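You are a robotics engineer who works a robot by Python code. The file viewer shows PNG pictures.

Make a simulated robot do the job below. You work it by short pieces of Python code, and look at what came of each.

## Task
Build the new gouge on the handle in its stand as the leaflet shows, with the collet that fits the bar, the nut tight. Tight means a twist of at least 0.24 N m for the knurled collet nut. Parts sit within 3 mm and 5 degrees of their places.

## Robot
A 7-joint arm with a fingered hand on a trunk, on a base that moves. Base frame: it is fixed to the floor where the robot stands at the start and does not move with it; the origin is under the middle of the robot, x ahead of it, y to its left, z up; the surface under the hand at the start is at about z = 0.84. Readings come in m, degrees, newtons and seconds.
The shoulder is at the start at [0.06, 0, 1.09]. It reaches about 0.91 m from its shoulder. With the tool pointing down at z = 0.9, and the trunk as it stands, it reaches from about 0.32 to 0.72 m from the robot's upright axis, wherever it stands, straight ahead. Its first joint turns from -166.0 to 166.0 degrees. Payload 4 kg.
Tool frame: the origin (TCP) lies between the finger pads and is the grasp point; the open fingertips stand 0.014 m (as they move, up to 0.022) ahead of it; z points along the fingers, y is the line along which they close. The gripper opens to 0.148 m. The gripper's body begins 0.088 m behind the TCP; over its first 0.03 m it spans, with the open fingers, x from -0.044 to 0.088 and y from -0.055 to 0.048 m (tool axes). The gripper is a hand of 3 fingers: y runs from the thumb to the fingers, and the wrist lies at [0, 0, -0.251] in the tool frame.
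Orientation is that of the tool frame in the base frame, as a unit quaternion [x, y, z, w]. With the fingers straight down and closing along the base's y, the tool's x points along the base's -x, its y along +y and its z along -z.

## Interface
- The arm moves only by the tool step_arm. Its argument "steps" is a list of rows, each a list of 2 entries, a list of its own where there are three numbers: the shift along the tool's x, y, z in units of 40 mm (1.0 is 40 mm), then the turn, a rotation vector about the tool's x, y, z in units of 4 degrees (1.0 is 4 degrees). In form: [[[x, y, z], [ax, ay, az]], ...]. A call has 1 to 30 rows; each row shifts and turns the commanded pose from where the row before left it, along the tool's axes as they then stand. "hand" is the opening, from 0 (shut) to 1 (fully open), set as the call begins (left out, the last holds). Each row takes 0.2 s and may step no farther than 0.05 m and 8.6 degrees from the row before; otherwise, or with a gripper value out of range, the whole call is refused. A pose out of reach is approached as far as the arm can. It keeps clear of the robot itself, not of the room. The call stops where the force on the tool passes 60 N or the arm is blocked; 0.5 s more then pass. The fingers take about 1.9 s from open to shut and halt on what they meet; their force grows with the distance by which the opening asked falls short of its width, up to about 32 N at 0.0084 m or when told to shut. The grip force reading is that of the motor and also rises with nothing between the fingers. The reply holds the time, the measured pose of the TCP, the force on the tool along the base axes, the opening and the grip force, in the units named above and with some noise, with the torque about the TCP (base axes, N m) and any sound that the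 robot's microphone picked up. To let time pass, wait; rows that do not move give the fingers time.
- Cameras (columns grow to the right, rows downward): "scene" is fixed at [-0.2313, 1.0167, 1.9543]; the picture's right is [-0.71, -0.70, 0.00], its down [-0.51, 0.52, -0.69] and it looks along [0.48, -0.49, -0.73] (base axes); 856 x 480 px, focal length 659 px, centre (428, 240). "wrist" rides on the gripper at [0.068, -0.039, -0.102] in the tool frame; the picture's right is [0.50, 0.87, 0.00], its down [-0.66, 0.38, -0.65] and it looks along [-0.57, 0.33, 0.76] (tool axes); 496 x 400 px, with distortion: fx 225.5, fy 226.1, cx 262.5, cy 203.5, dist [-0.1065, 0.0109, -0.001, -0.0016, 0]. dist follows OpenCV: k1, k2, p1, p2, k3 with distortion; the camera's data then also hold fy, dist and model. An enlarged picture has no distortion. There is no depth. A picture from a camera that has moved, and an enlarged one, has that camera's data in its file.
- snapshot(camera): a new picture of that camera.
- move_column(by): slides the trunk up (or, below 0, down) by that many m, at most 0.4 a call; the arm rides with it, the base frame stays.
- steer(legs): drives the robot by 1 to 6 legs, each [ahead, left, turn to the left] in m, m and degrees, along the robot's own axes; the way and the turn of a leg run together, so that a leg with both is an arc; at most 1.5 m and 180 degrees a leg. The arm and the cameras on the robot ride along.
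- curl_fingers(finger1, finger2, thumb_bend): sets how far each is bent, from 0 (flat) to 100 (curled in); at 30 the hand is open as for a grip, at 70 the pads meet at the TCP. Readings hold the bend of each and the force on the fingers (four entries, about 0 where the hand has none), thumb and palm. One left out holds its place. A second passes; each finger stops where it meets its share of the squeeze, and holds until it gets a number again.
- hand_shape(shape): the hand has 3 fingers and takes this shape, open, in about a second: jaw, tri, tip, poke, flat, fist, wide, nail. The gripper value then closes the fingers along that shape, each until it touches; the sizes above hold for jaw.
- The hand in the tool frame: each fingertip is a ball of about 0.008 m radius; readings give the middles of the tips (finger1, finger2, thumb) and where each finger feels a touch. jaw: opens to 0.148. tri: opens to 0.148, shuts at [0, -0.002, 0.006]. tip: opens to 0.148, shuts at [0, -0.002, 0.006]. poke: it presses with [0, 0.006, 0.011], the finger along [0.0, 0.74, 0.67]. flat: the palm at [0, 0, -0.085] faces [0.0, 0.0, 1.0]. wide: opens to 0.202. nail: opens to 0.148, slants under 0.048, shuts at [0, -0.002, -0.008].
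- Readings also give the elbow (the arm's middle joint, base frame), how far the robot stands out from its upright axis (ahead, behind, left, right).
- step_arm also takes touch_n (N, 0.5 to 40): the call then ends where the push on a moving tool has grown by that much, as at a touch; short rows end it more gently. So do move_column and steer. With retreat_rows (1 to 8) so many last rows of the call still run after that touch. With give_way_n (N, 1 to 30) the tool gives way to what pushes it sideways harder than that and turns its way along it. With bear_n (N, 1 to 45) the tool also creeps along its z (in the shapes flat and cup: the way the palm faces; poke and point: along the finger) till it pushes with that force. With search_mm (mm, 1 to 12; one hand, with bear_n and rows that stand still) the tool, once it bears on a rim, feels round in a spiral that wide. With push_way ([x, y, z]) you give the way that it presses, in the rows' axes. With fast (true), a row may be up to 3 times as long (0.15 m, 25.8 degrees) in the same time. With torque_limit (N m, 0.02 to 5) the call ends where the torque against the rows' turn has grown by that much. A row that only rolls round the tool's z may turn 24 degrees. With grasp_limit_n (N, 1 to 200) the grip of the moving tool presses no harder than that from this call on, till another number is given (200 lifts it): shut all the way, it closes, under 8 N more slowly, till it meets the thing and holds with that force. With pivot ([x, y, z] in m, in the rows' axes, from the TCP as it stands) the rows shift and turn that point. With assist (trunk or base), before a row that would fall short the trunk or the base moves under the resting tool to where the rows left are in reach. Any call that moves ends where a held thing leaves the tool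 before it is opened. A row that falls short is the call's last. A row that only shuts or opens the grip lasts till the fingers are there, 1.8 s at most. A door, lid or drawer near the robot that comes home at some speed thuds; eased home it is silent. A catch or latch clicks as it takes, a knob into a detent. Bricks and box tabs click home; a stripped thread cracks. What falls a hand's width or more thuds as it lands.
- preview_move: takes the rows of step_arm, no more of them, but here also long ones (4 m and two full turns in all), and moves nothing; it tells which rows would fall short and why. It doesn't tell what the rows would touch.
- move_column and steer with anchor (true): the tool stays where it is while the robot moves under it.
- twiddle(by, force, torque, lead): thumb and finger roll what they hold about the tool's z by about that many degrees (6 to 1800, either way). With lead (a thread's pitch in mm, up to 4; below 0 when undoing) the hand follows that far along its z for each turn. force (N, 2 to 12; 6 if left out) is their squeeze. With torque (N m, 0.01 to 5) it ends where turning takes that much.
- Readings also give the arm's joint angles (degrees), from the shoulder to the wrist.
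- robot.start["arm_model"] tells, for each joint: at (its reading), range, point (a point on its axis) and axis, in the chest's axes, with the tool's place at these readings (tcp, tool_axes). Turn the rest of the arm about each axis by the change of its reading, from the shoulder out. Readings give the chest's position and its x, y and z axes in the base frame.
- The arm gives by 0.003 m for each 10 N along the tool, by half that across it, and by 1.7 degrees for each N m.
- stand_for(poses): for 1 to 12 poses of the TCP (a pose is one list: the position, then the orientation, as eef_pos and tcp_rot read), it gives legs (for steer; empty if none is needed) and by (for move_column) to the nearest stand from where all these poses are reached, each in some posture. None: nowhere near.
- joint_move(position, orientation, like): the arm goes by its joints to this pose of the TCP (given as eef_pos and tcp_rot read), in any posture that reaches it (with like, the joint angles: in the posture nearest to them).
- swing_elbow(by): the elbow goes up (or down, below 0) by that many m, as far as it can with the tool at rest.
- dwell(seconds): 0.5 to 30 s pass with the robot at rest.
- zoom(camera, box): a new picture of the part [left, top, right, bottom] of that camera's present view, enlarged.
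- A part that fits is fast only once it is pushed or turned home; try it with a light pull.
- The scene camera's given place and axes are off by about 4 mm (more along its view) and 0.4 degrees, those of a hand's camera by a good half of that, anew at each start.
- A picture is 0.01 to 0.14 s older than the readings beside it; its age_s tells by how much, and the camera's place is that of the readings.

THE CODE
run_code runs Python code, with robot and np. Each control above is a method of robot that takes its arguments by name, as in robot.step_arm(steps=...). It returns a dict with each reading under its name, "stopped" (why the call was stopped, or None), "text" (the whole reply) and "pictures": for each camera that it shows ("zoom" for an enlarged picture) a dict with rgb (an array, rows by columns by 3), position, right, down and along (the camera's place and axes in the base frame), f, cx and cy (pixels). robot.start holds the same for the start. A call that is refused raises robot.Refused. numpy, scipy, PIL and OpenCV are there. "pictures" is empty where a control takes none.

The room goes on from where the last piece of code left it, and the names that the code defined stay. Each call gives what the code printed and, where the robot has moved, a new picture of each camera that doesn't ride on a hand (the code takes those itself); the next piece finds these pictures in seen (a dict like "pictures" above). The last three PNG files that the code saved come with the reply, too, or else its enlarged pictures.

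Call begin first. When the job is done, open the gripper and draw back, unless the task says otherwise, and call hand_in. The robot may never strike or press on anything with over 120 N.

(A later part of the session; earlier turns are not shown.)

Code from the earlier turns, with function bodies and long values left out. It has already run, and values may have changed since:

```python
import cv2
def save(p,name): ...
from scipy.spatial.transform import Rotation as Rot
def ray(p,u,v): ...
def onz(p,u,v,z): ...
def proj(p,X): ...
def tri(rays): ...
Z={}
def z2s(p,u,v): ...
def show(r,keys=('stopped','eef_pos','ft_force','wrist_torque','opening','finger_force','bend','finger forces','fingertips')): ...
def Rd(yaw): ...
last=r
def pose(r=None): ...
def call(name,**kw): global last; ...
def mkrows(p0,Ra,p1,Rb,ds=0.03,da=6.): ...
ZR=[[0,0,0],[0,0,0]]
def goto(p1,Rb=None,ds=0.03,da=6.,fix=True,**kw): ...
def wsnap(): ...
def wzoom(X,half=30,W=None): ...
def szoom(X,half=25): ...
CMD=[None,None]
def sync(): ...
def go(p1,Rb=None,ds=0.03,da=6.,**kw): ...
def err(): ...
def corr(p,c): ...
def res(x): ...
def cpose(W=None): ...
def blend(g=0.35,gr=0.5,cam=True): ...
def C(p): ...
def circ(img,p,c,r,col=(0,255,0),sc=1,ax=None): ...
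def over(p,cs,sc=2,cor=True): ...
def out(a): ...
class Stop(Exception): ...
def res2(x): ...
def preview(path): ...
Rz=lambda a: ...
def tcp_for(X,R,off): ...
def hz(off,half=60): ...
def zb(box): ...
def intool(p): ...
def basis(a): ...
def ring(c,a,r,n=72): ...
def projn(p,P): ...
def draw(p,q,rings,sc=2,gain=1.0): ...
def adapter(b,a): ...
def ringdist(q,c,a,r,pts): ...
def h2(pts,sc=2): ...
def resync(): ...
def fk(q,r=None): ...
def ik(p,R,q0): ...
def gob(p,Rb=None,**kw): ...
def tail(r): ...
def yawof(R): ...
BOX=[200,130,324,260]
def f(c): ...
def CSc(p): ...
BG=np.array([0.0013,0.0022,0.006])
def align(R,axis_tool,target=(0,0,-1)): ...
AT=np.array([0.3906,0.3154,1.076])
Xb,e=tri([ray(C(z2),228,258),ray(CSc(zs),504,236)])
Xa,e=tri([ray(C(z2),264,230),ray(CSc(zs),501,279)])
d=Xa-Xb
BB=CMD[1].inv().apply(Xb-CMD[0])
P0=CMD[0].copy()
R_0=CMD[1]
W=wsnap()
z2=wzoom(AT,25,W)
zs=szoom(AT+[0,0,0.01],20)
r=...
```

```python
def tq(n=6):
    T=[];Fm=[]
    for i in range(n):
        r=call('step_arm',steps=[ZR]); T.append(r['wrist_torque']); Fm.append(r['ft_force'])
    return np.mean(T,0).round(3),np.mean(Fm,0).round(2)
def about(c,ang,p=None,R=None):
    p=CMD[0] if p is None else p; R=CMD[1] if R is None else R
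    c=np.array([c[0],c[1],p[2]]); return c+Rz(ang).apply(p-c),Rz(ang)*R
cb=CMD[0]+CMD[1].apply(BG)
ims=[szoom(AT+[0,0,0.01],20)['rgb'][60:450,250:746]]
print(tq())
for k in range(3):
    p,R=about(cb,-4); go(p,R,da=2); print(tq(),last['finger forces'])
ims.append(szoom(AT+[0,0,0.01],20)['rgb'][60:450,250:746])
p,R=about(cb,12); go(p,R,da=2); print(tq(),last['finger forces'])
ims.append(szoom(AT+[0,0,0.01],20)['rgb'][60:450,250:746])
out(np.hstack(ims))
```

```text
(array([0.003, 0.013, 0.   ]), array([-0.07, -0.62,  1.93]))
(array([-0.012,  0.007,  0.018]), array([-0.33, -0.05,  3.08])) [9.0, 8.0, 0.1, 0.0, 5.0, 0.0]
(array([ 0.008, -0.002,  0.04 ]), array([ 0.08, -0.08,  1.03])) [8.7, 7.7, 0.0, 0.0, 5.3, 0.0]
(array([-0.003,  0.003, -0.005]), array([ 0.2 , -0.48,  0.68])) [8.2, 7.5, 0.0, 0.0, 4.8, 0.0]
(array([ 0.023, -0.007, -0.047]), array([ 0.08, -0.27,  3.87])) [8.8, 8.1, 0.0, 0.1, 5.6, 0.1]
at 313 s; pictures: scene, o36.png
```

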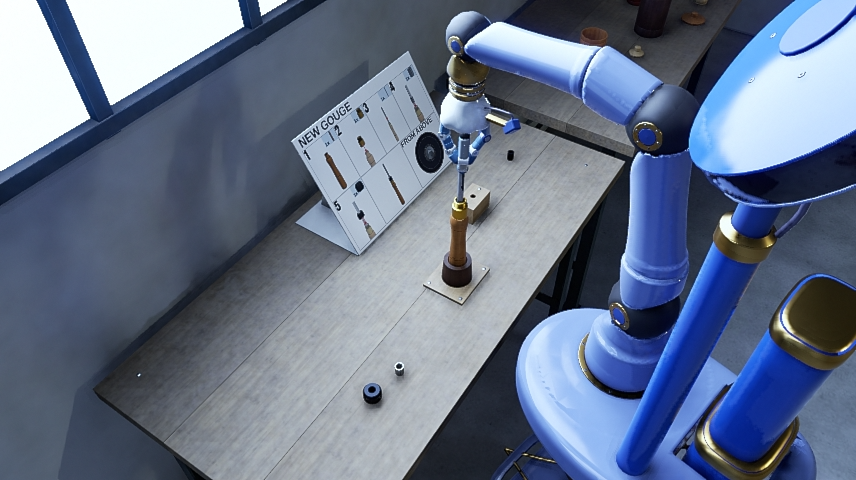

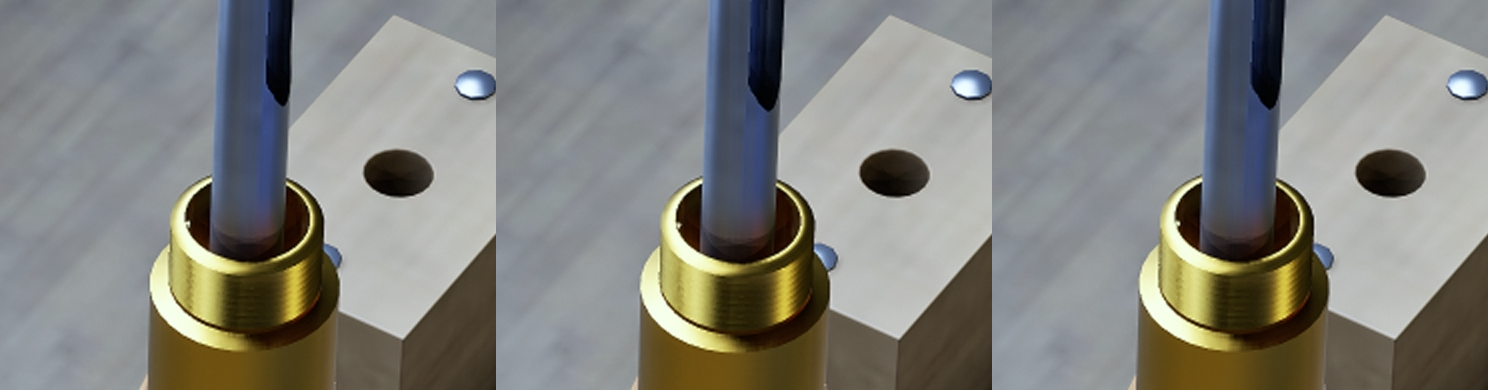

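```python
def views():
    a=szoom([0.39,0.317,1.02],22)['rgb'][:,260:600]; b=szoom([0.39,0.317,0.91],22)['rgb'][:,260:600]
    c=cv2.resize(wzoom(AT-[0,0,0.02],22)['rgb'],(604,480))
    return np.hstack([a,b,c])
ims=[views()]
for k in range(5):
    p,R=about(cb,-5); go(p,R,da=2.5); print(tq(4),last['finger forces'])
ims.append(views())
out(np.clip(np.vstack(ims)*1.3,0,255).astype(np.uint8))
```

```text
(array([ 0.017,  0.008, -0.025]), array([0.03, 0.03, 1.65])) [8.5, 7.1, 0.0, 0.0, 5.3, 0.0]
(array([ 0.028, -0.002, -0.02 ]), array([0.18, 0.  , 3.35])) [9.0, 7.3, 0.0, 0.1, 5.2, 0.0]
(array([0.022, 0.002, 0.028]), array([ 0.28, -0.28,  0.43])) [8.5, 7.1, 0.1, 0.0, 5.1, 0.1]
(array([-0.012, -0.018,  0.03 ]), array([-0.23, -0.4 ,  2.75])) [8.9, 8.0, 0.1, 0.0, 5.6, 0.0]
(array([0.002, 0.   , 0.015]), array([ 0.02, -0.25,  0.92])) [8.4, 7.8, 0.0, 0.1, 4.4, 0.0]
at 328 s; pictures: scene, o37.png
```

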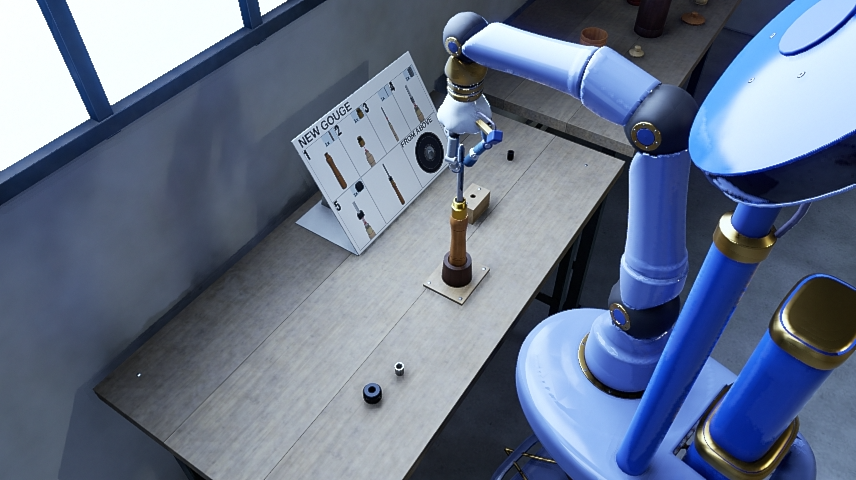

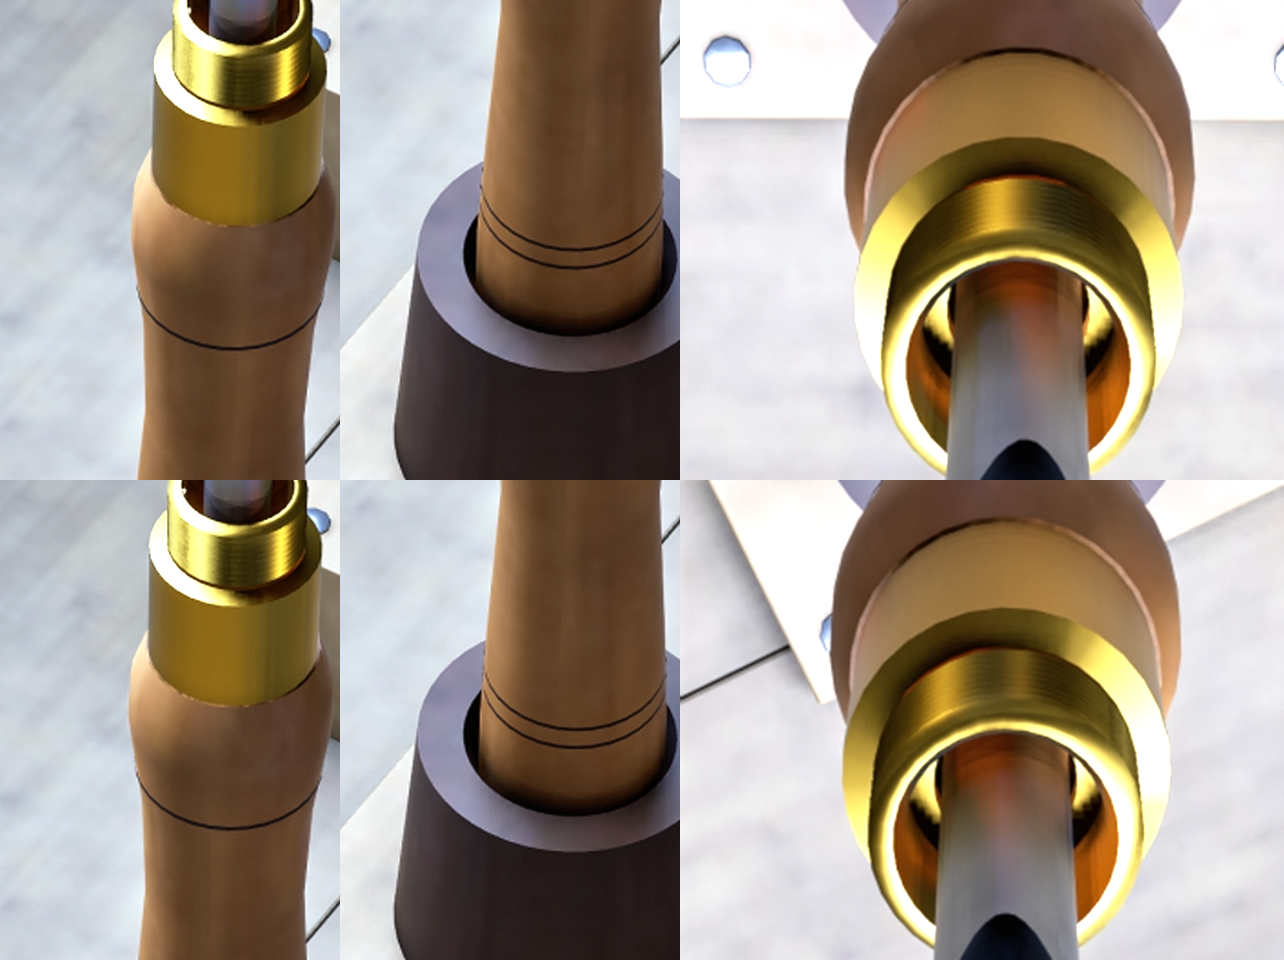

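```python
def hp(a,g=14):
    a=cv2.cvtColor(a,cv2.COLOR_RGB2GRAY).astype(np.float32)
    return np.clip(128+g*(cv2.GaussianBlur(a,(0,0),1.5,sigmaY=3)-cv2.GaussianBlur(a,(0,0),9)),0,255).astype(np.uint8)
out(np.vstack([hp(np.ascontiguousarray(i[:,:680])) for i in ims]))
```

```text
at 328 s; pictures: o38.png
```

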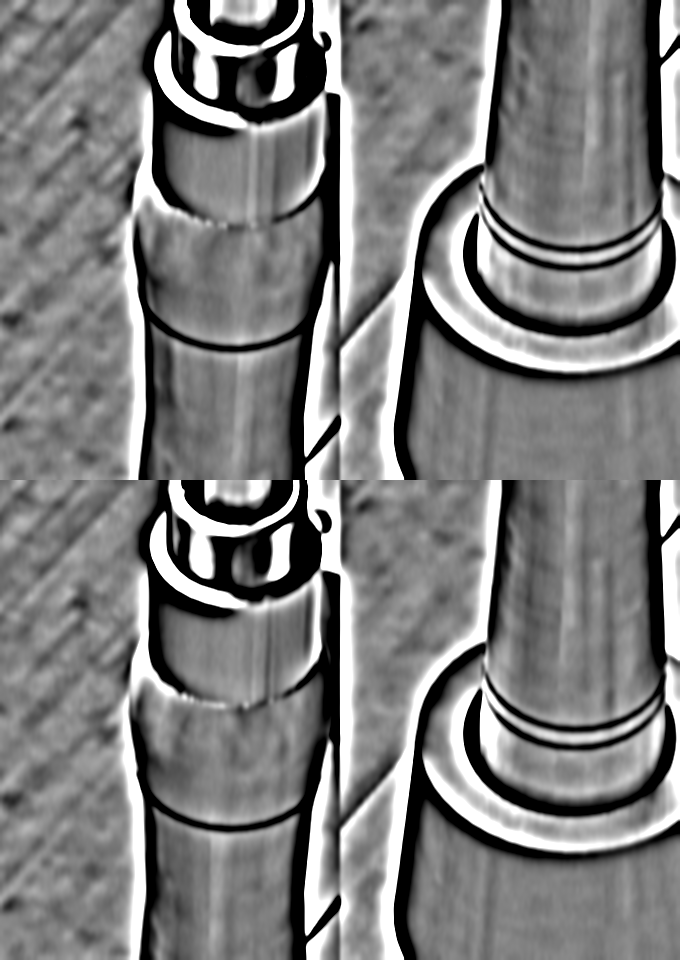

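```python
Pn=CMD[0].copy()
dirv=CMD[1].apply([0.866,-0.5,0]); dirv[2]=0; print(dirv)
for i in range(10):
    go(CMD[0]+dirv*0.0008); r=call('dwell',seconds=0.6); fl=np.array(r['mean force'])@dirv; print(i,r['mean force'],round(fl,2),r['finger forces'])
    if fl<-1.8: break
sh=CMD[0]-Pn; cb2=cb+sh
i0=views(); print(tq())
for k in range(4):
    p,R=about(cb2,5); go(p,R,da=2.5); print(tq(6),last['finger forces'])
i1=views()
out(np.vstack([np.hstack([hp(np.ascontiguousarray(i[:,:680])),i[:,680:,1]]) for i in (i0,i1)]))
```

```text
[-0.9726  0.2314  0.    ]
0 [0.03, -0.46, 1.09] -0.14 [8.4, 7.6, 0.0, 0.0, 4.6, 0.0]
1 [0.12, -0.06, 0.66] -0.13 [8.4, 7.7, 0.0, 0.0, 4.7, 0.0]
2 [-0.06, 0.16, 0.65] 0.1 [8.6, 7.8, 0.1, 0.1, 4.5, 0.0]
3 [-0.28, -0.17, 0.77] 0.23 [8.7, 7.8, 0.0, 0.0, 4.4, 0.1]
4 [0.58, 0.22, 0.43] -0.51 [8.6, 7.8, 0.0, 0.0, 4.3, 0.0]
5 [-0.07, -0.14, 2.72] 0.04 [8.8, 8.0, 0.0, 0.0, 4.5, 0.1]
6 [0.08, -0.07, 1.28] -0.09 [8.7, 7.9, 0.0, 0.0, 4.5, 0.1]
7 [0.0, 0.09, 3.17] 0.02 [9.0, 8.4, 0.1, 0.1, 4.2, 0.0]
8 [0.21, -0.15, 1.56] -0.24 [8.8, 8.2, 0.0, 0.0, 4.0, 0.1]
9 [0.53, -0.05, 0.88] -0.53 [8.5, 8.1, 0.0, 0.0, 4.1, 0.0]
(array([-0.005, -0.018, -0.003]), array([0.15, 0.03, 1.15]))
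(array([ 0.008, -0.003, -0.025]), array([ 0.02, -0.38,  1.3 ])) [8.4, 8.3, 0.0, 0.0, 4.3, 0.0]
(array([-0.017, -0.017, -0.028]), array([ 0.  , -0.27,  0.43])) [8.2, 8.0, 0.0, 0.1, 4.6, 0.1]
(array([-0.007, -0.028, -0.055]), array([ 0.65, -0.03,  1.15])) [8.0, 7.7, 0.1, 0.0, 4.2, 0.0]
(array([ 0.015, -0.003, -0.047]), array([0.1 , 0.15, 1.43])) [8.6, 7.1, 0.0, 0.1, 5.1, 0.1]
at 350 s; pictures: scene, o39.png
```

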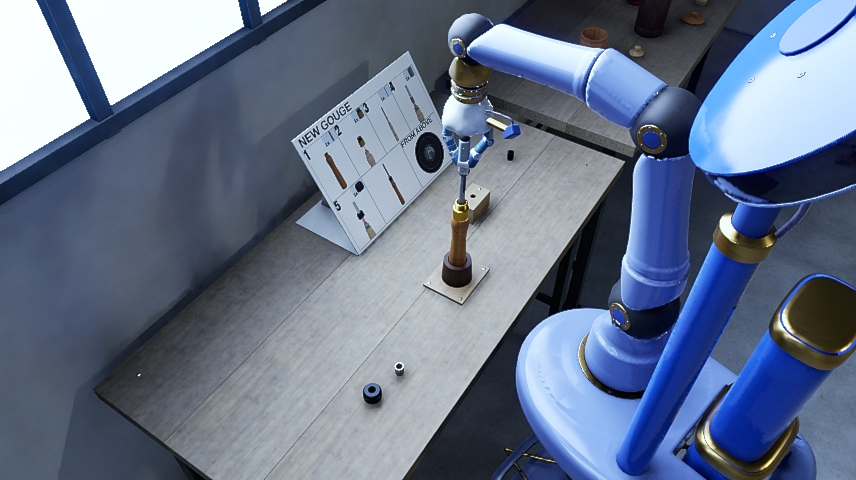

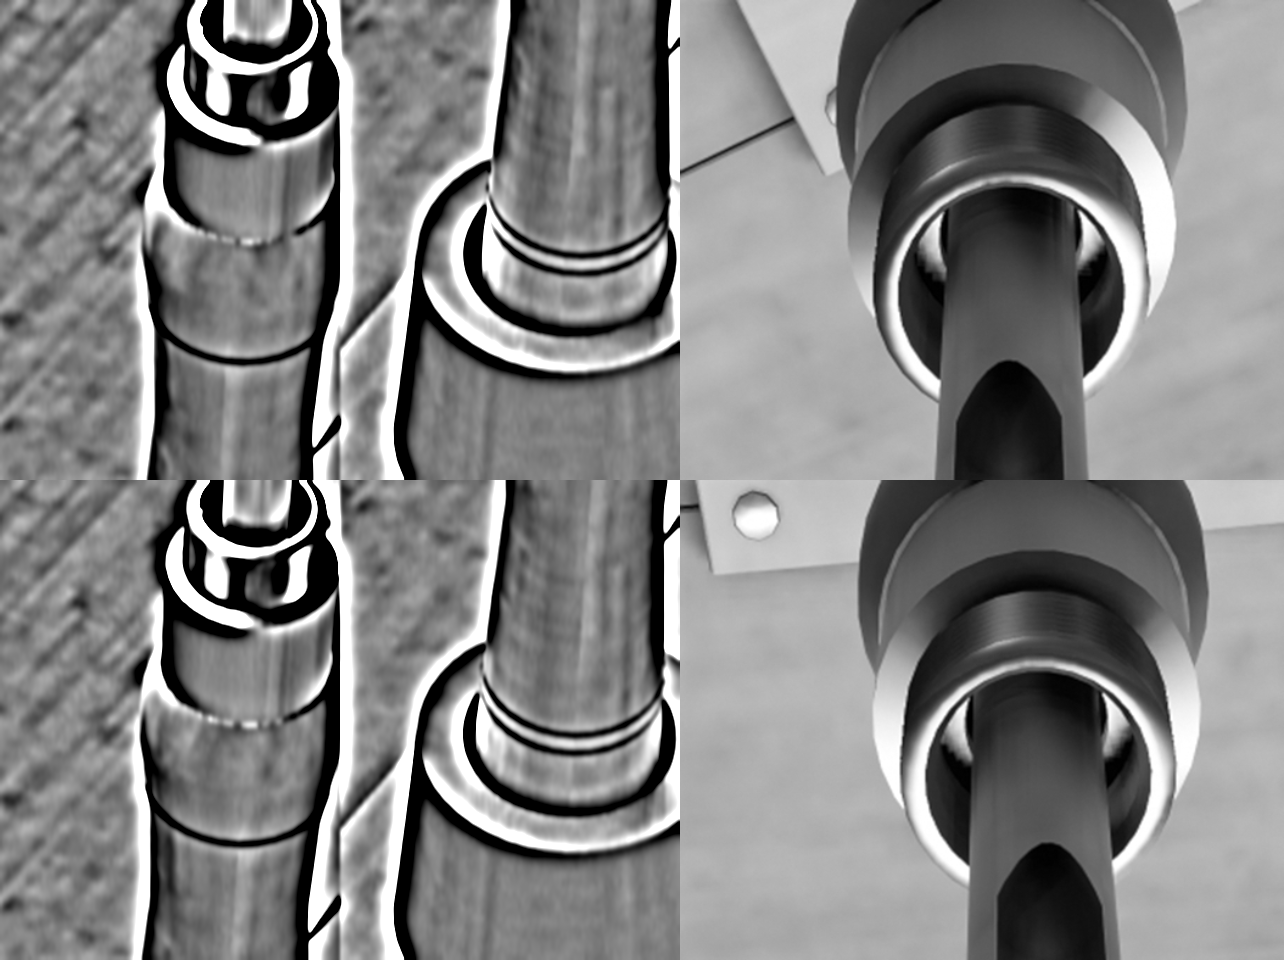

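```python
for i in range(14):
    go(CMD[0]+dirv*0.0008); r=call('dwell',seconds=0.8); fl=np.array(r['mean force'])@dirv; print(i,r['mean force'],round(fl,2),r['finger forces'])
    if fl<-1.5: break
print(CMD[0]-Pn)
cb2=CMD[0]+CMD[1].apply(BG)
i0=views(); print(tq())
for k in range(3):
    p,R=about(cb2,-5); go(p,R,da=2.5); print(tq(6),last['finger forces'],last['touch'])
i1=views()
out(np.vstack([np.hstack([hp(np.ascontiguousarray(i[:,:680])),i[:,680:,1]]) for i in (i0,i1)]))
```

```text
0 [0.2, 0.05, 2.93] -0.18 [8.6, 7.2, 0.1, 0.1, 5.2, 0.1]
1 [0.0, -0.1, 3.65] -0.02 [8.7, 7.2, 0.1, 0.1, 5.3, 0.1]
2 [0.31, -0.07, 3.3] -0.32 [8.9, 7.1, 0.1, 0.1, 5.4, 0.1]
3 [0.96, -0.56, 3.34] -1.06 [8.8, 7.4, 0.0, 0.1, 5.5, 0.1]
4 [0.21, -0.21, 1.19] -0.25 [8.8, 7.0, 0.0, 0.1, 5.4, 0.0]
5 [0.58, -0.61, 2.59] -0.71 [8.8, 7.3, 0.0, 0.0, 5.2, 0.0]
6 [0.92, -0.32, 1.15] -0.97 [8.8, 7.2, 0.1, 0.0, 5.0, 0.0]
7 [0.13, -0.07, 1.45] -0.14 [9.0, 7.0, 0.0, 0.0, 5.4, 0.1]
8 [0.24, 0.0, 1.71] -0.23 [8.9, 7.1, 0.0, 0.0, 5.3, 0.0]
9 [0.8, -0.49, 0.58] -0.89 [8.7, 7.1, 0.0, 0.0, 5.0, 0.1]
10 [0.64, -0.4, 1.69] -0.72 [8.8, 7.2, 0.1, 0.0, 5.1, 0.0]
11 [1.27, -0.47, 1.37] -1.34 [8.9, 7.5, 0.0, 0.0, 5.4, 0.1]
12 [1.58, -1.01, 3.27] -1.77 [9.0, 7.7, 0.0, 0.1, 5.6, 0.0]
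[-0.0171  0.0042  0.    ]
(array([-0.008, -0.043, -0.035]), array([ 1.  , -0.45,  2.92]))
(array([ 0.012, -0.035, -0.033]), array([ 0.25, -0.42,  3.32])) [9.2, 7.1, 0.0, 0.1, 5.4, 0.0] [[0.008, 0.0047, 0.005], [-0.0039, 0.0048, 0.0067], [0.0011, -0.0019, 0.0045]]
(array([ 0.013, -0.022,  0.003]), array([-0.12,  0.23,  3.28])) [9.6, 7.9, 0.1, 0.0, 4.7, 0.0] [[0.0082, 0.0063, 0.005], [-0.0037, 0.0048, 0.0061], [0.0011, -0.0019, 0.0054]]
(array([ 0.01 , -0.015,  0.03 ]), array([-0.13,  0.35,  3.52])) [9.0, 8.2, 0.0, 0.0, 4.6, 0.0] [[0.0077, 0.0054, 0.0047], [-0.0041, 0.0052, 0.0057], [-0.0001, -0.0019, 0.0049]]
at 381 s; pictures: scene, o40.png
```

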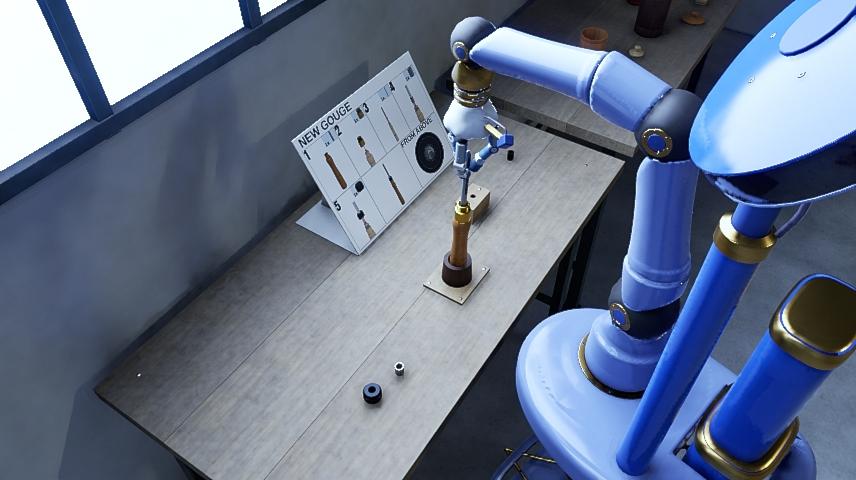

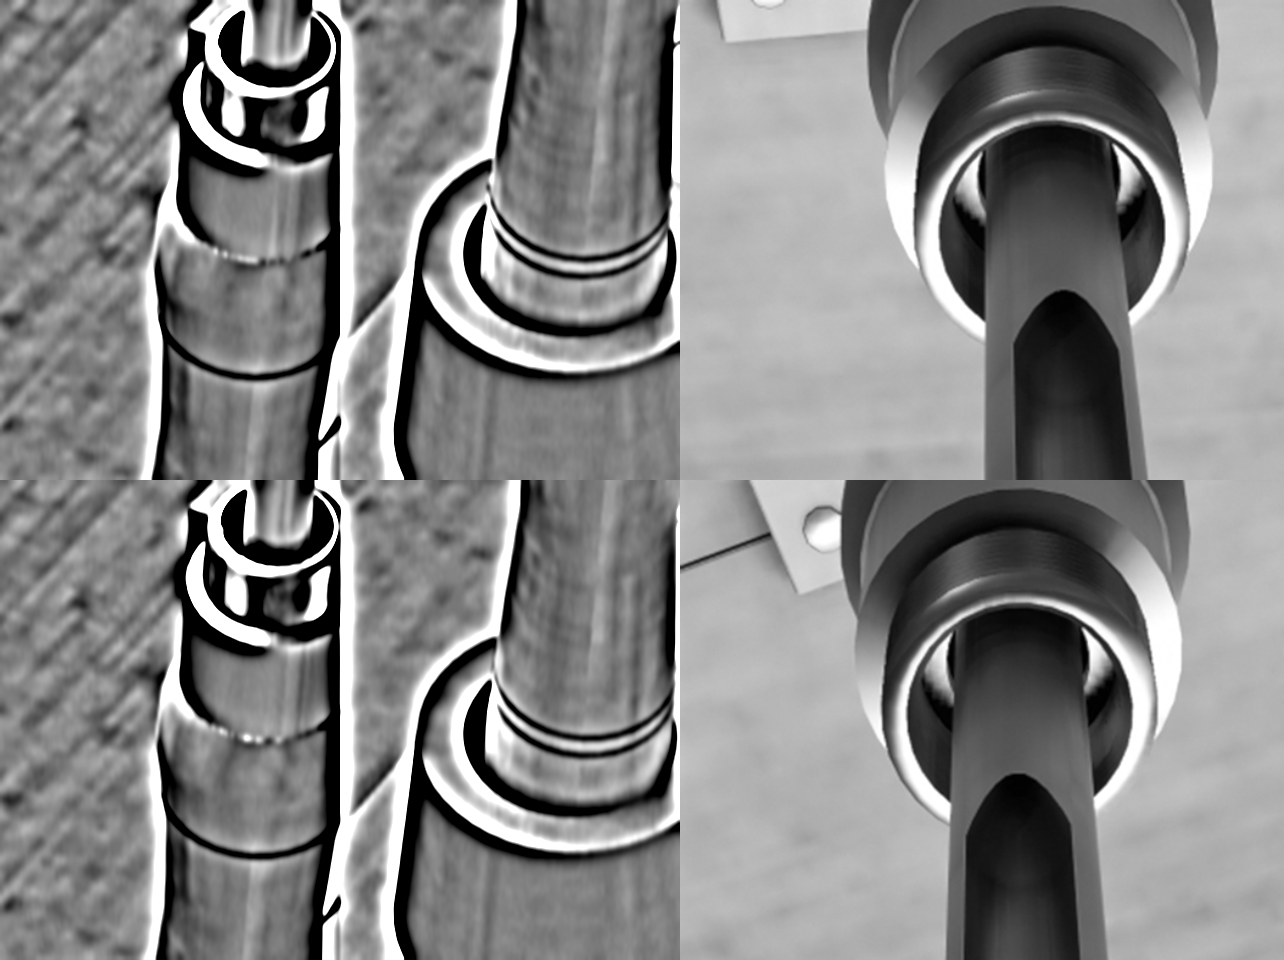

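```python
go(Pn+[0.0005,0,0.0012],ds=0.002); print(tq())
r=call('step_arm',steps=[ZR]*2,hand=0.35); r=call('dwell',seconds=1.0); show(r,('opening','finger forces','mean force'))
resync()
gob(CMD[0]+[0,0,0.075],ds=0.01,touch_n=3)
r=call('step_arm',steps=[ZR],hand=1.0,grasp_limit_n=20)
TIP=np.array([0.39,0.317,1.213])
VT=[]
for yaw in (-40,-125,-200):
    r=gob([TIP[0],TIP[1],1.25],Rd(yaw)); print(r['joint angles'],r['elbow'])
    W=wsnap(); z=wzoom(TIP,30,W); z2=wzoom(AT,22,W); VT.append((last,W,z,z2))
out(np.vstack([np.hstack([v[2]['rgb'][:390] for v in VT]),np.hstack([v[3]['rgb'][:390] for v in VT])]))
```

```text
(array([-0.01 ,  0.01 , -0.002]), array([ 0.18, -0.5 , -1.98]))
opening: 0.0513 | finger forces: [0.0, 0.0, 0.1, 0.1, 0.1, 0.0] | mean force: [0.23, -0.01, 0.23]
[14.2, 7.6, 20.0, 74.9, -2.7, 97.9, -45.0] [0.0725, 0.2907, 1.4192]
[8.0, 8.2, 12.9, 74.0, -2.1, 98.4, 39.9] [0.0785, 0.2923, 1.4197]
[3.0, 7.8, 6.9, 74.1, -0.7, 98.2, 113.9] [0.0766, 0.2998, 1.42]
at 402 s; pictures: scene, o41.png
```

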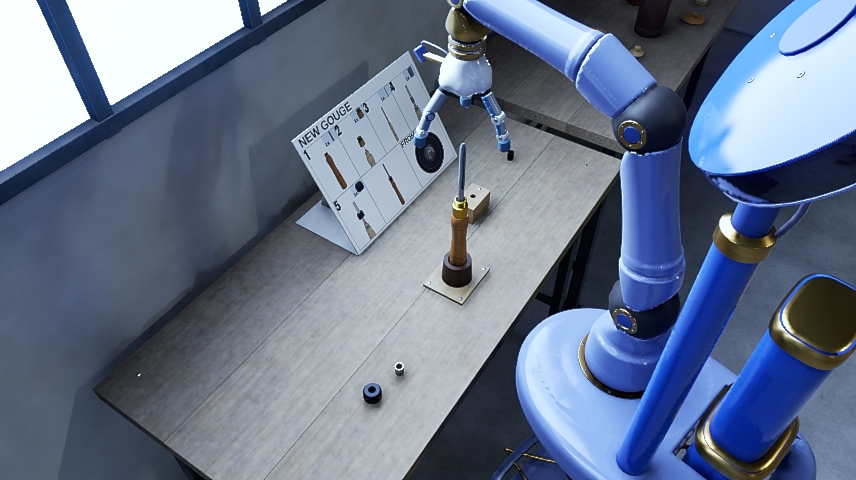

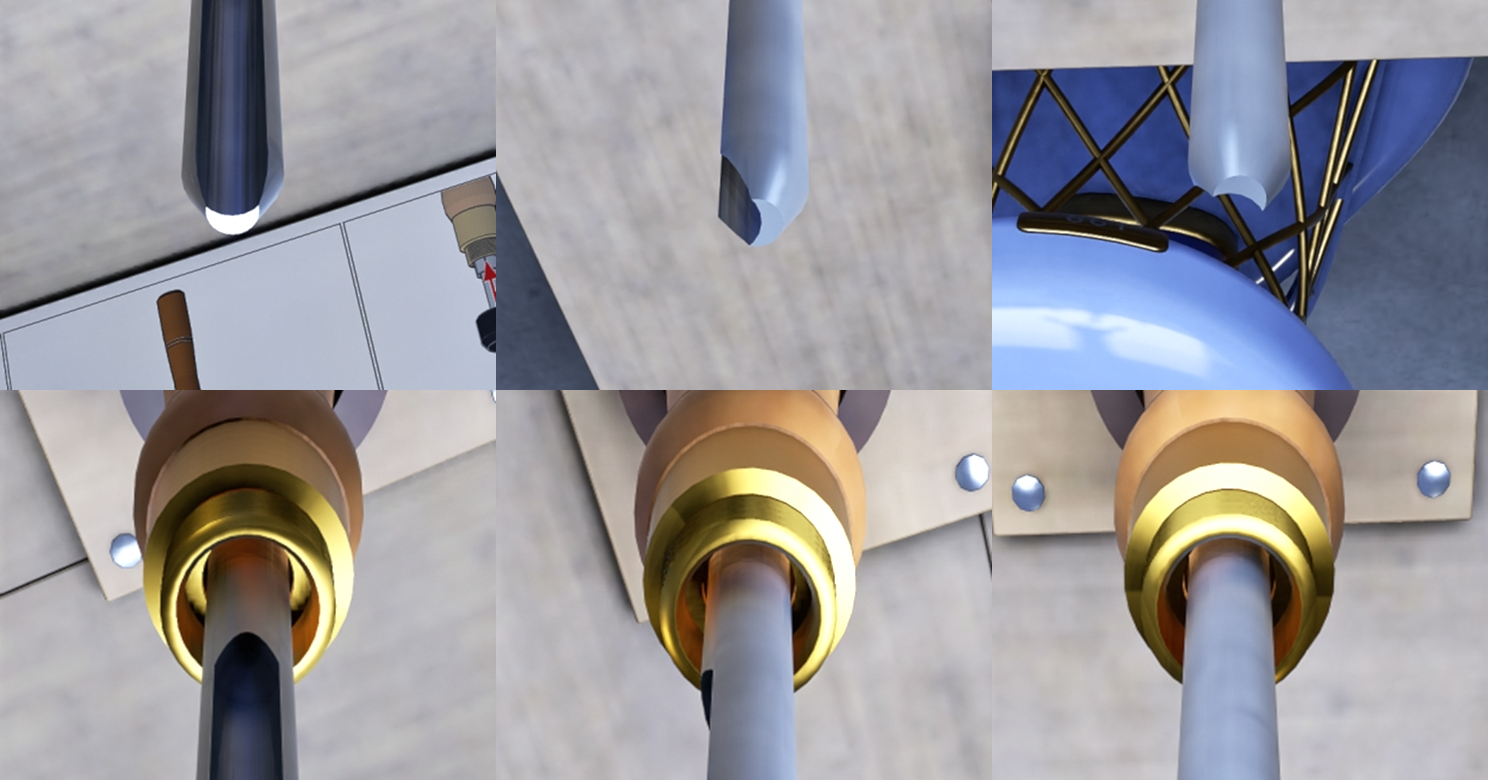

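```python
TIP,e=tri([ray(C(v[2]),*q) for v,q in zip(VT,[(232,209),(266,221),(248,198)])]); print(TIP,e)
AT,e=tri([ray(C(v[3]),*q) for v,q in zip(VT,[(250,218),(254,223),(240,220)])]); print(AT,e)
CO=onz(CSc(Z['silver']),420,208,0.864); NU=onz(CSc(Z['nut']),417,206,0.866); print(CO,NU)
gob([0.33,0.52,1.24],Rd(-150))
gob([0.30,0.58,1.0],Rd(-150))
VC=[]
M=(CO+NU)/2
for yaw in (-150,-60,30):
    r=gob([M[0],M[1],0.915],Rd(yaw)); print(r['joint angles'],r['elbow'])
    W=wsnap(); z=wzoom(CO-[0,0,0.01],28,W); z2=wzoom(NU-[0,0,0.01],36,W); VC.append((last,W,z,z2))
out(np.vstack([np.hstack([v[2]['rgb'][:390] for v in VC]),np.hstack([np.clip(v[3]['rgb'][:390]*1.6,0,255).astype(np.uint8) for v in VC])]))
```

```text
[0.3912 0.3158 1.2113] [0.0008422944041031512, 0.0012065295406895116, 0.0010372173552444224]
[0.3908 0.3158 1.0757] [0.0005797830646443225, 0.0009369247205723313, 0.0005870489566188915]
[0.3027 0.5704 0.864 ] [0.3002 0.6426 0.866 ]
[-26.0, 28.8, 23.8, 109.6, -16.1, 44.9, 118.7] [0.1589, 0.3941, 1.3696]
[-9.8, 34.9, 45.5, 109.5, -33.0, 49.1, 42.8] [0.2005, 0.359, 1.3538]
[2.0, 46.2, 64.7, 109.0, -49.5, 58.9, -35.3] [0.2472, 0.3215, 1.312]
at 416 s; pictures: scene, o42.png
```

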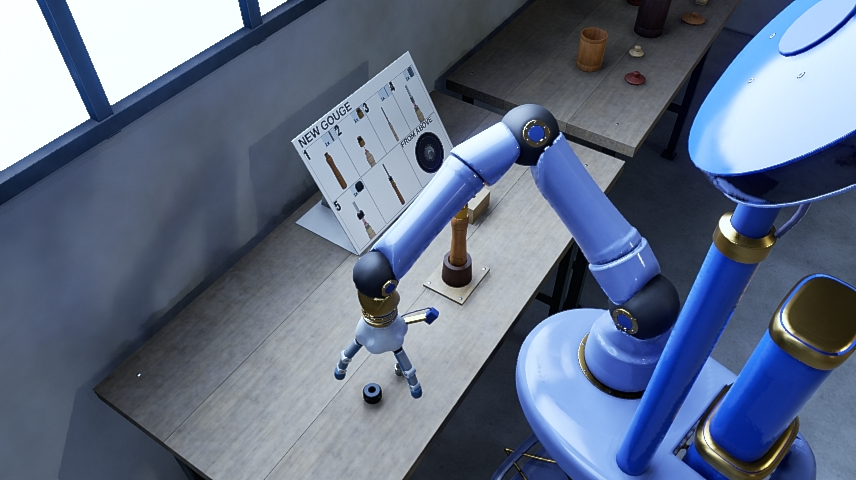

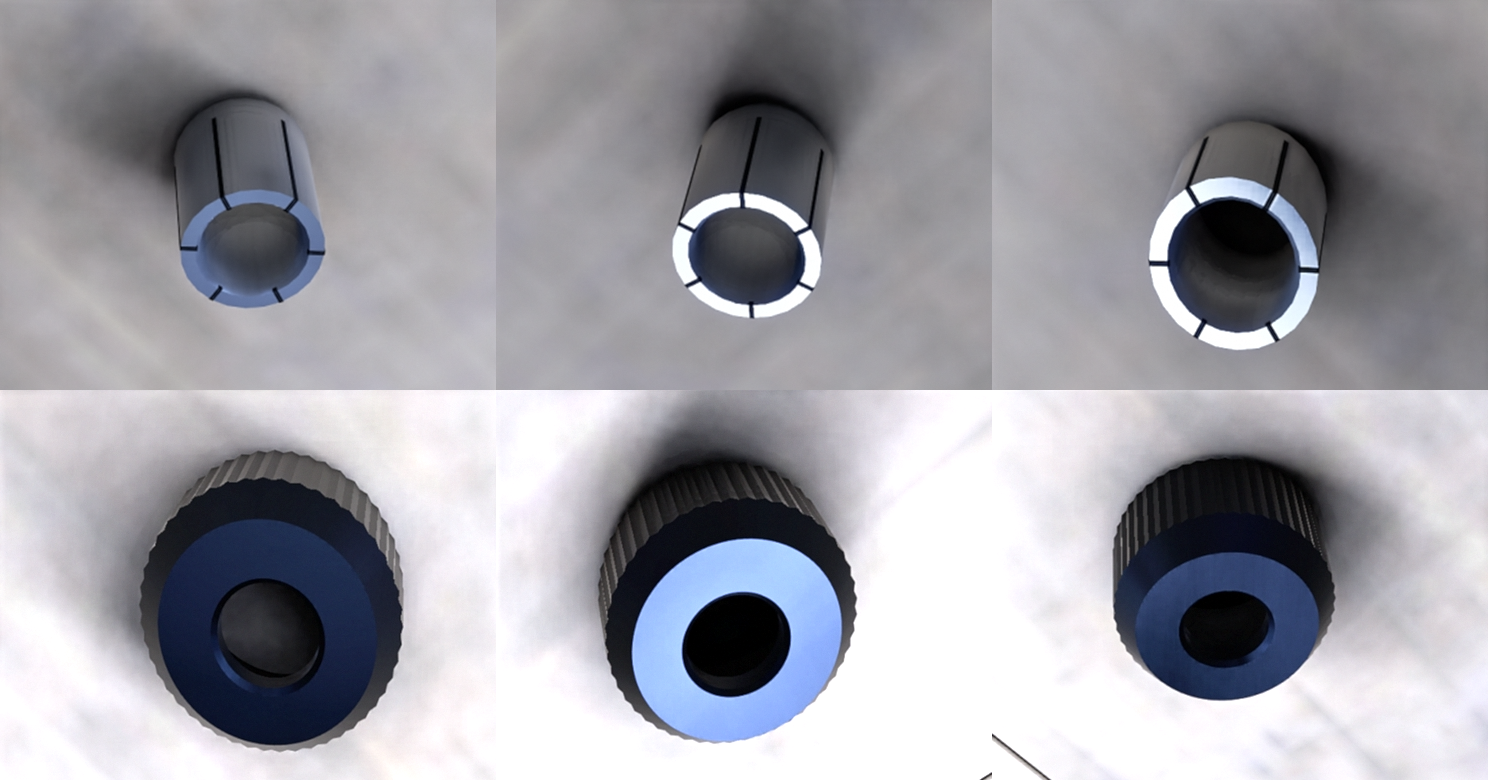

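```python
r=call('swing_elbow',by=0.2); print(r['joint angles'],r['elbow'])
CO,e=tri([ray(C(v[2]),*q) for v,q in zip(VC,[(252.5,249),(250.5,255),(242,264)])]); print(CO,e)
NU,e=tri([ray(C(v[3]),*q) for v,q in zip(VC,[(267.5,242),(241,251),(235,236.5)])]); print(NU,e)
ez=np.array([0,0,1.])
hc=CO[2]-0.84; hn=NU[2]-0.84
def recentre(p,X,uv_):
    q=C(p); o,d=ray(q,*uv_); q=dict(q); t=(X-o)@d; q['position']=q['position']+(X-(o+d*t)); return q
a=[draw(v[2],recentre(v[2],CO,u),[(CO,ez,0.0088),(CO,ez,0.0067),(CO-ez*(hc-0.003),ez,0.0088)],sc=2)[100:760,200:800] for v,u in zip(VC,[(252.5,249),(250.5,255),(242,264)])]
b=[draw(v[3],recentre(v[3],NU,u),[(NU,ez,0.0145),(NU,ez,0.0075),(NU-ez*0.005,ez,0.018),(NU-ez*(hn-0.001),ez,0.018)],sc=2,gain=1.6)[100:760,200:800] for v,u in zip(VC,[(267.5,242),(241,251),(235,236.5)])]
out(np.hstack(a)); out(np.hstack(b))
```

```text
[-23.9, 29.5, 26.5, 109.1, -17.7, 45.5, -60.1] [0.1614, 0.3913, 1.3672]
[0.3034 0.5709 0.8631] [0.00023100190644647918, 0.00027817314392570956, 0.00019084617502529598]
[0.3019 0.6417 0.8633] [0.0005985107175971675, 0.00037881060410376364, 0.0003278477408981999]
at 417 s; pictures: scene, o43.png, o44.png
```

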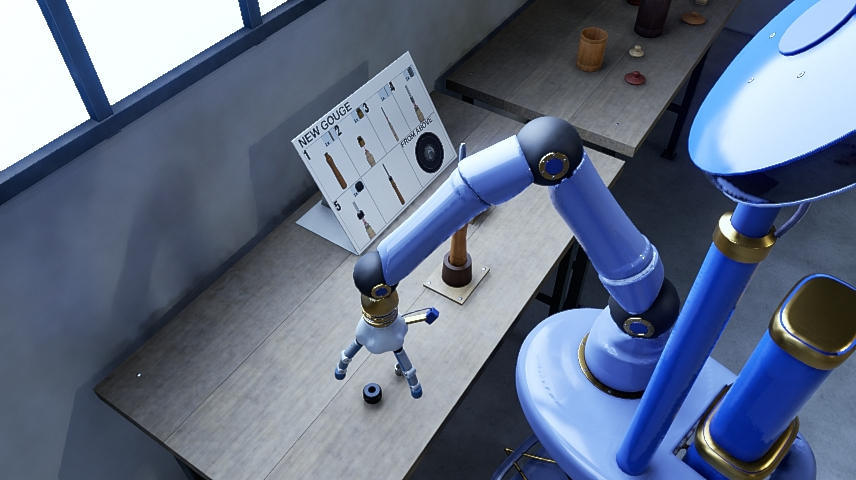

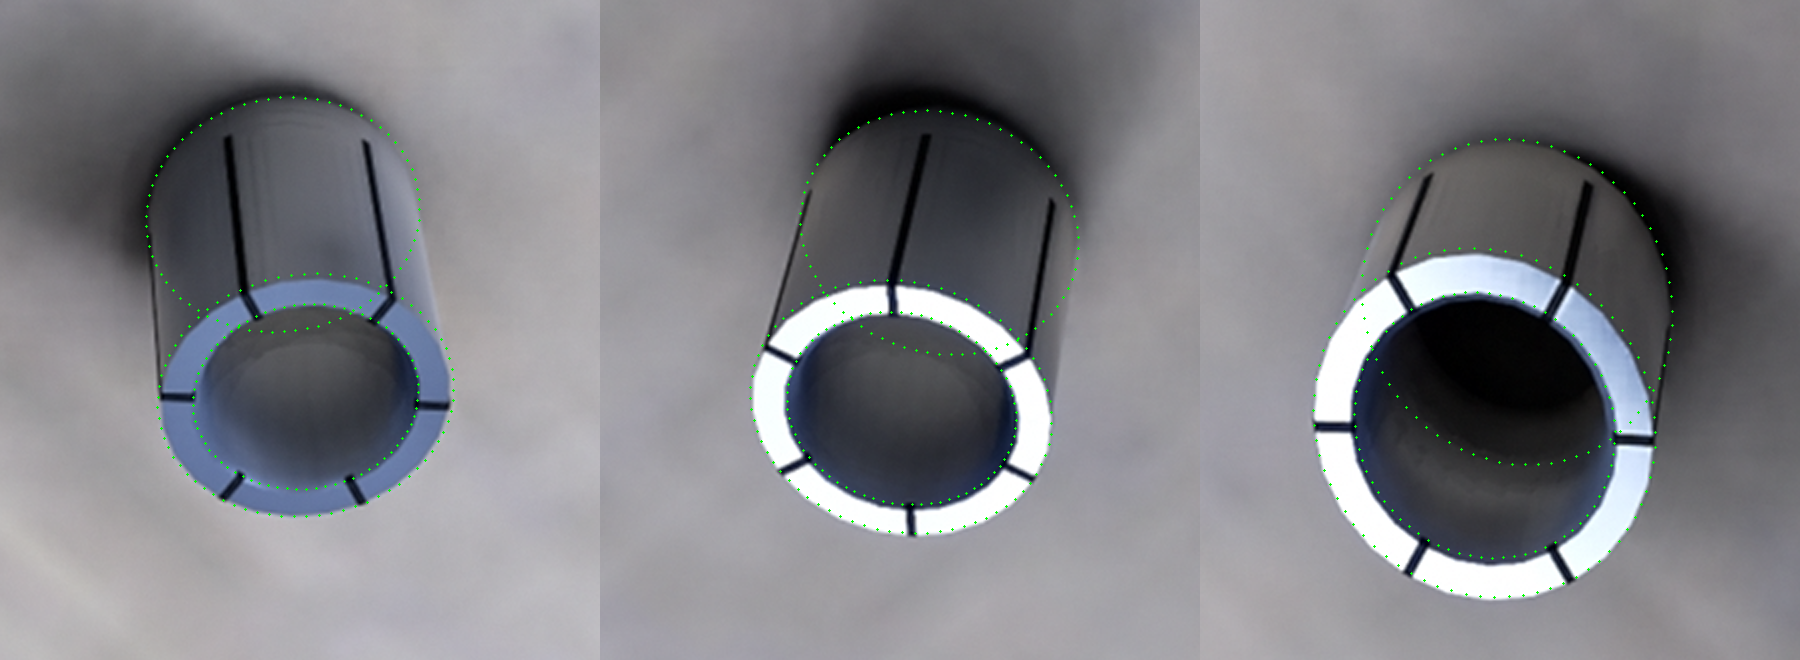

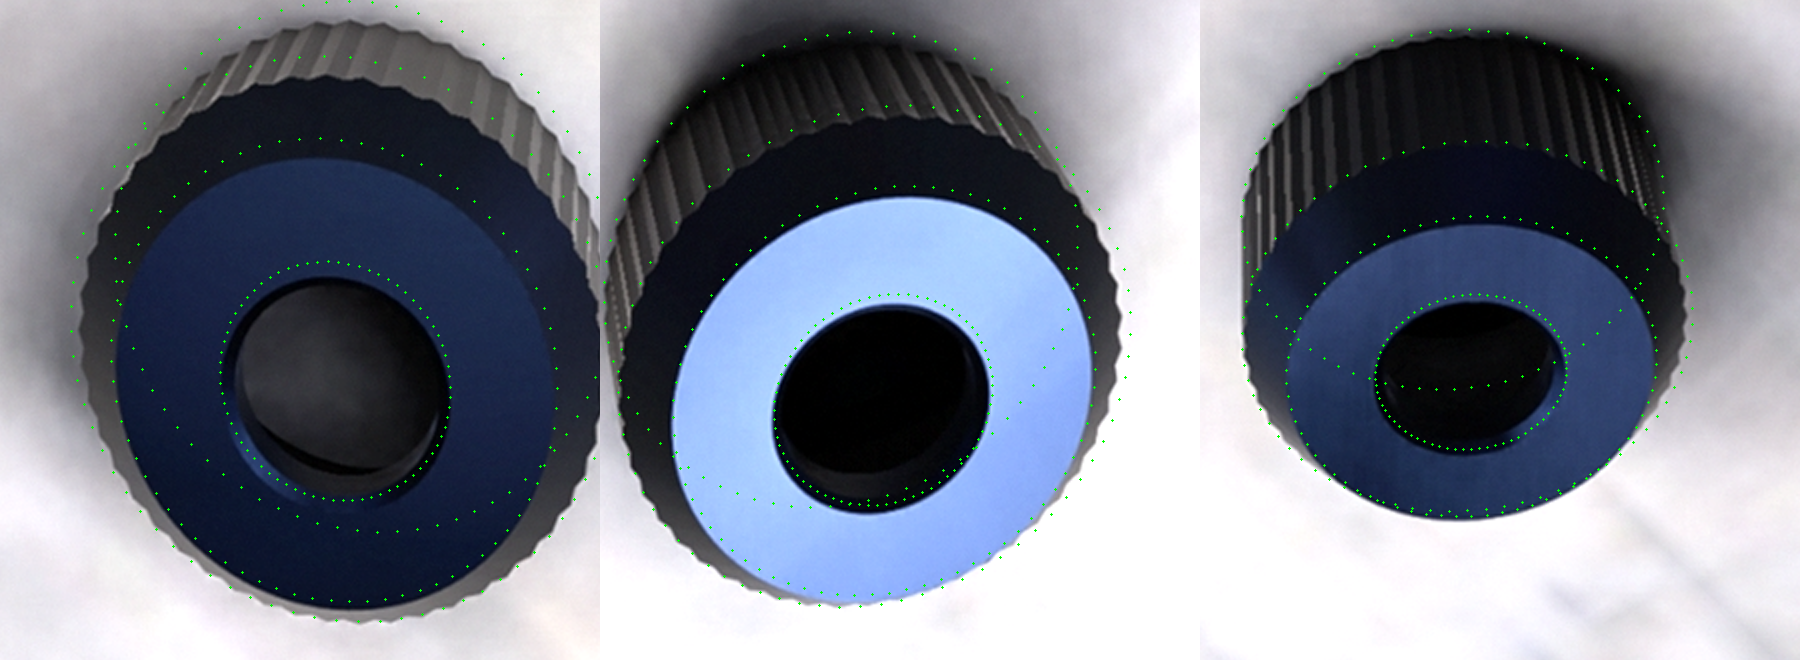

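```python
def Rt(psi,th): return Rd(psi-180)*Rot.from_euler('y',-th,degrees=True)
print(Rt(180,38).apply([0,0,-1]),Rt(180,38).inv().apply([0,0,1]))
q0=last['joint angles']
for psi in (120,140,160,180):
    print('collet',psi,ik(CO-[0,0,0.008],Rt(psi,38),q0))
for psi in (0,30,60,90,120,150,180,210,240,270,300):
    qq=[0,10,0,95,0,70,-(psi-90)]
    a=ik(TIP+[0,0,0.03],Rt(psi,38),qq); b=ik(AT,Rt(psi,38),qq)
    print(psi,a,b,fk(b[0])[2][3].round(2))
```

```text
[-0.6157  0.      0.788 ] [-0.6157  0.     -0.788 ]
collet 120 (array([-70.9,  45.6, -13.7, 102.2, -27.5,  56.5,  49.7]), 0.0)
collet 140 (array([-75.1,  40.7, -14.7, 113.8, -41.3,  44.1,  47.7]), 0.0)
collet 160 (array([-55.5,  35.4,   9.1, 125.2, -75.6,  44.6,  60.6]), 0.0)
collet 180 (array([ -27.5,   37.6,   36.7,  135.5, -104.3,   53. ,   61.9]), 0.0)
0 (array([  4.3,  21.1,   9.1,  65.5,  -0. , 115. ,  95.3]), 57.83) (array([ -1.7,  37. ,   0.7,  70.8,   1.1, 110.2,  92.4]), 0.0) [0.23 0.3  1.34]
30 (array([-44.8,  31. , -56.5,  64. ,   0. , 115. ,  45.8]), 41.59) (array([-12. ,  34.7,  -2.6,  74.8, -11.5, 106.4,  69.8]), 0.0) [0.21 0.34 1.35]
60 (array([-52.6,  39.1, -71. ,  60.2,  -0.2, 115. ,  13.2]), 0.26) (array([-20.1,  27.4,  -3. ,  86.7, -23.5,  95.1,  51.2]), 0.0) [0.17 0.36 1.37]
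90 (array([-20.9,  12.6,   3.6,  78.9, -36. , 103.6,  20.6]), 0.0) (array([-22.5,  17. ,   1.5, 102.6, -35.2,  80.2,  36.4]), 0.0) [0.12 0.35 1.4 ]
120 (array([-11.8,  -1.3,  13.6,  95.7, -37.8,  83.7,  -0.9]), 0.0) (array([-16.7,   4.9,   9.5, 118.9, -45. ,  62.2,  20.1]), 0.0) [0.05 0.32 1.42]
150 (array([  0. , -14.5,  15.9, 107.9, -26.1,  60.8, -35.9]), 0.0) (array([ -2.4,  -7.6,  16.7, 132.2, -45.4,  37.6,  -8. ]), 0.0) [-0.02  0.31  1.43]
180 (array([ -0.2, -20.3,   3.2, 113.1,  -1.5,  49.2, -85.8]), 0.0) (array([  2.3, -14. ,   6.1, 138.2,  -3.6,  17.8, -82.7]), 0.0) [-0.05  0.3   1.43]
210 (array([  -2.6,  -16.2,  -11.3,  109.6,   23.5,   57.6, -136.6]), 0.0) (array([  -3.6,   -9.5,  -14.5,  134.1,   43.1,   32.6, -163.6]), 0.0) [-0.03  0.29  1.43]
240 (array([ -18.6,   -4.9,  -35.4,   98.5,   34.9,   78.1, -172. ]), 0.0) (array([  97.3,   21.7,   90.1,  121.8,   19.3,   45.6, -172. ]), 0.0) [0.02 0.17 1.4 ]
270 (array([  75.8,   29.4,   85.6,   82.4,    8.3,   89.4, -172. ]), 0.0) (array([  77.3,   44.8,   85.9,  105.8,   -7.5,   66. , -172. ]), 0.0) [0.08 0.07 1.33]
300 (array([  52.4,   53.4,  100.1,   63.8,  -17.7,  113.2, -172. ]), 0.0) (array([  60.3,   70.6,   99.9,   89.6,  -32.2,   95.8, -172. ]), 0.0) [0.18 0.04 1.21]
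at 417 s; pictures: none, as the robot has not moved
```

```python
TH=38
Rc_=Rt(150,TH); GC=np.array([CO[0],CO[1],0.84+0.0165])
gob(tcp_for(GC+[0,0,0.07],Rc_,[0,-0.0165,0.006]),Rc_,da=5); print(last['joint angles'],last['elbow'])
r=call('curl_fingers',finger1=69.5,finger2=69.5,thumb_bend=52); r=call('dwell',seconds=1.5); show(r,('bend','fingertips','finger_force'))
call('step_arm',steps=[ZR],grasp_limit_n=5)
gob(tcp_for(GC+[0,0,0.04],Rc_,[0,-0.0165,0.006])); gob(tcp_for(GC+[0,0,0.03],Rc_,[0,-0.0165,0.006])); print(err())
W=wsnap(); z=wzoom(GC+[0,0,0.01],50,W)
out(draw(z,C(z),[(CO,ez,0.0087),(CO-ez*0.02,ez,0.0087)]))
out(szoom(GC+[0,0,0.03],40)['rgb'])
```

```text
[-66.6, 28.1, -3.4, 115.9, -48.9, 51.0, 40.5] [0.0742, 0.4692, 1.3692]
bend: [69.0, 69.0, 52.0] | fingertips: [[0.0091, 0.0048, 0.0057], [-0.0091, 0.0052, 0.0056], [-0.0001, -0.0408, 0.0064]] | finger_force: 0.0
(array([0.195 , 0.5753, 1.0166]), array([ 0.0109, -0.0004, -0.0953]))
at 426 s; pictures: scene, o45.png, o46.png
```

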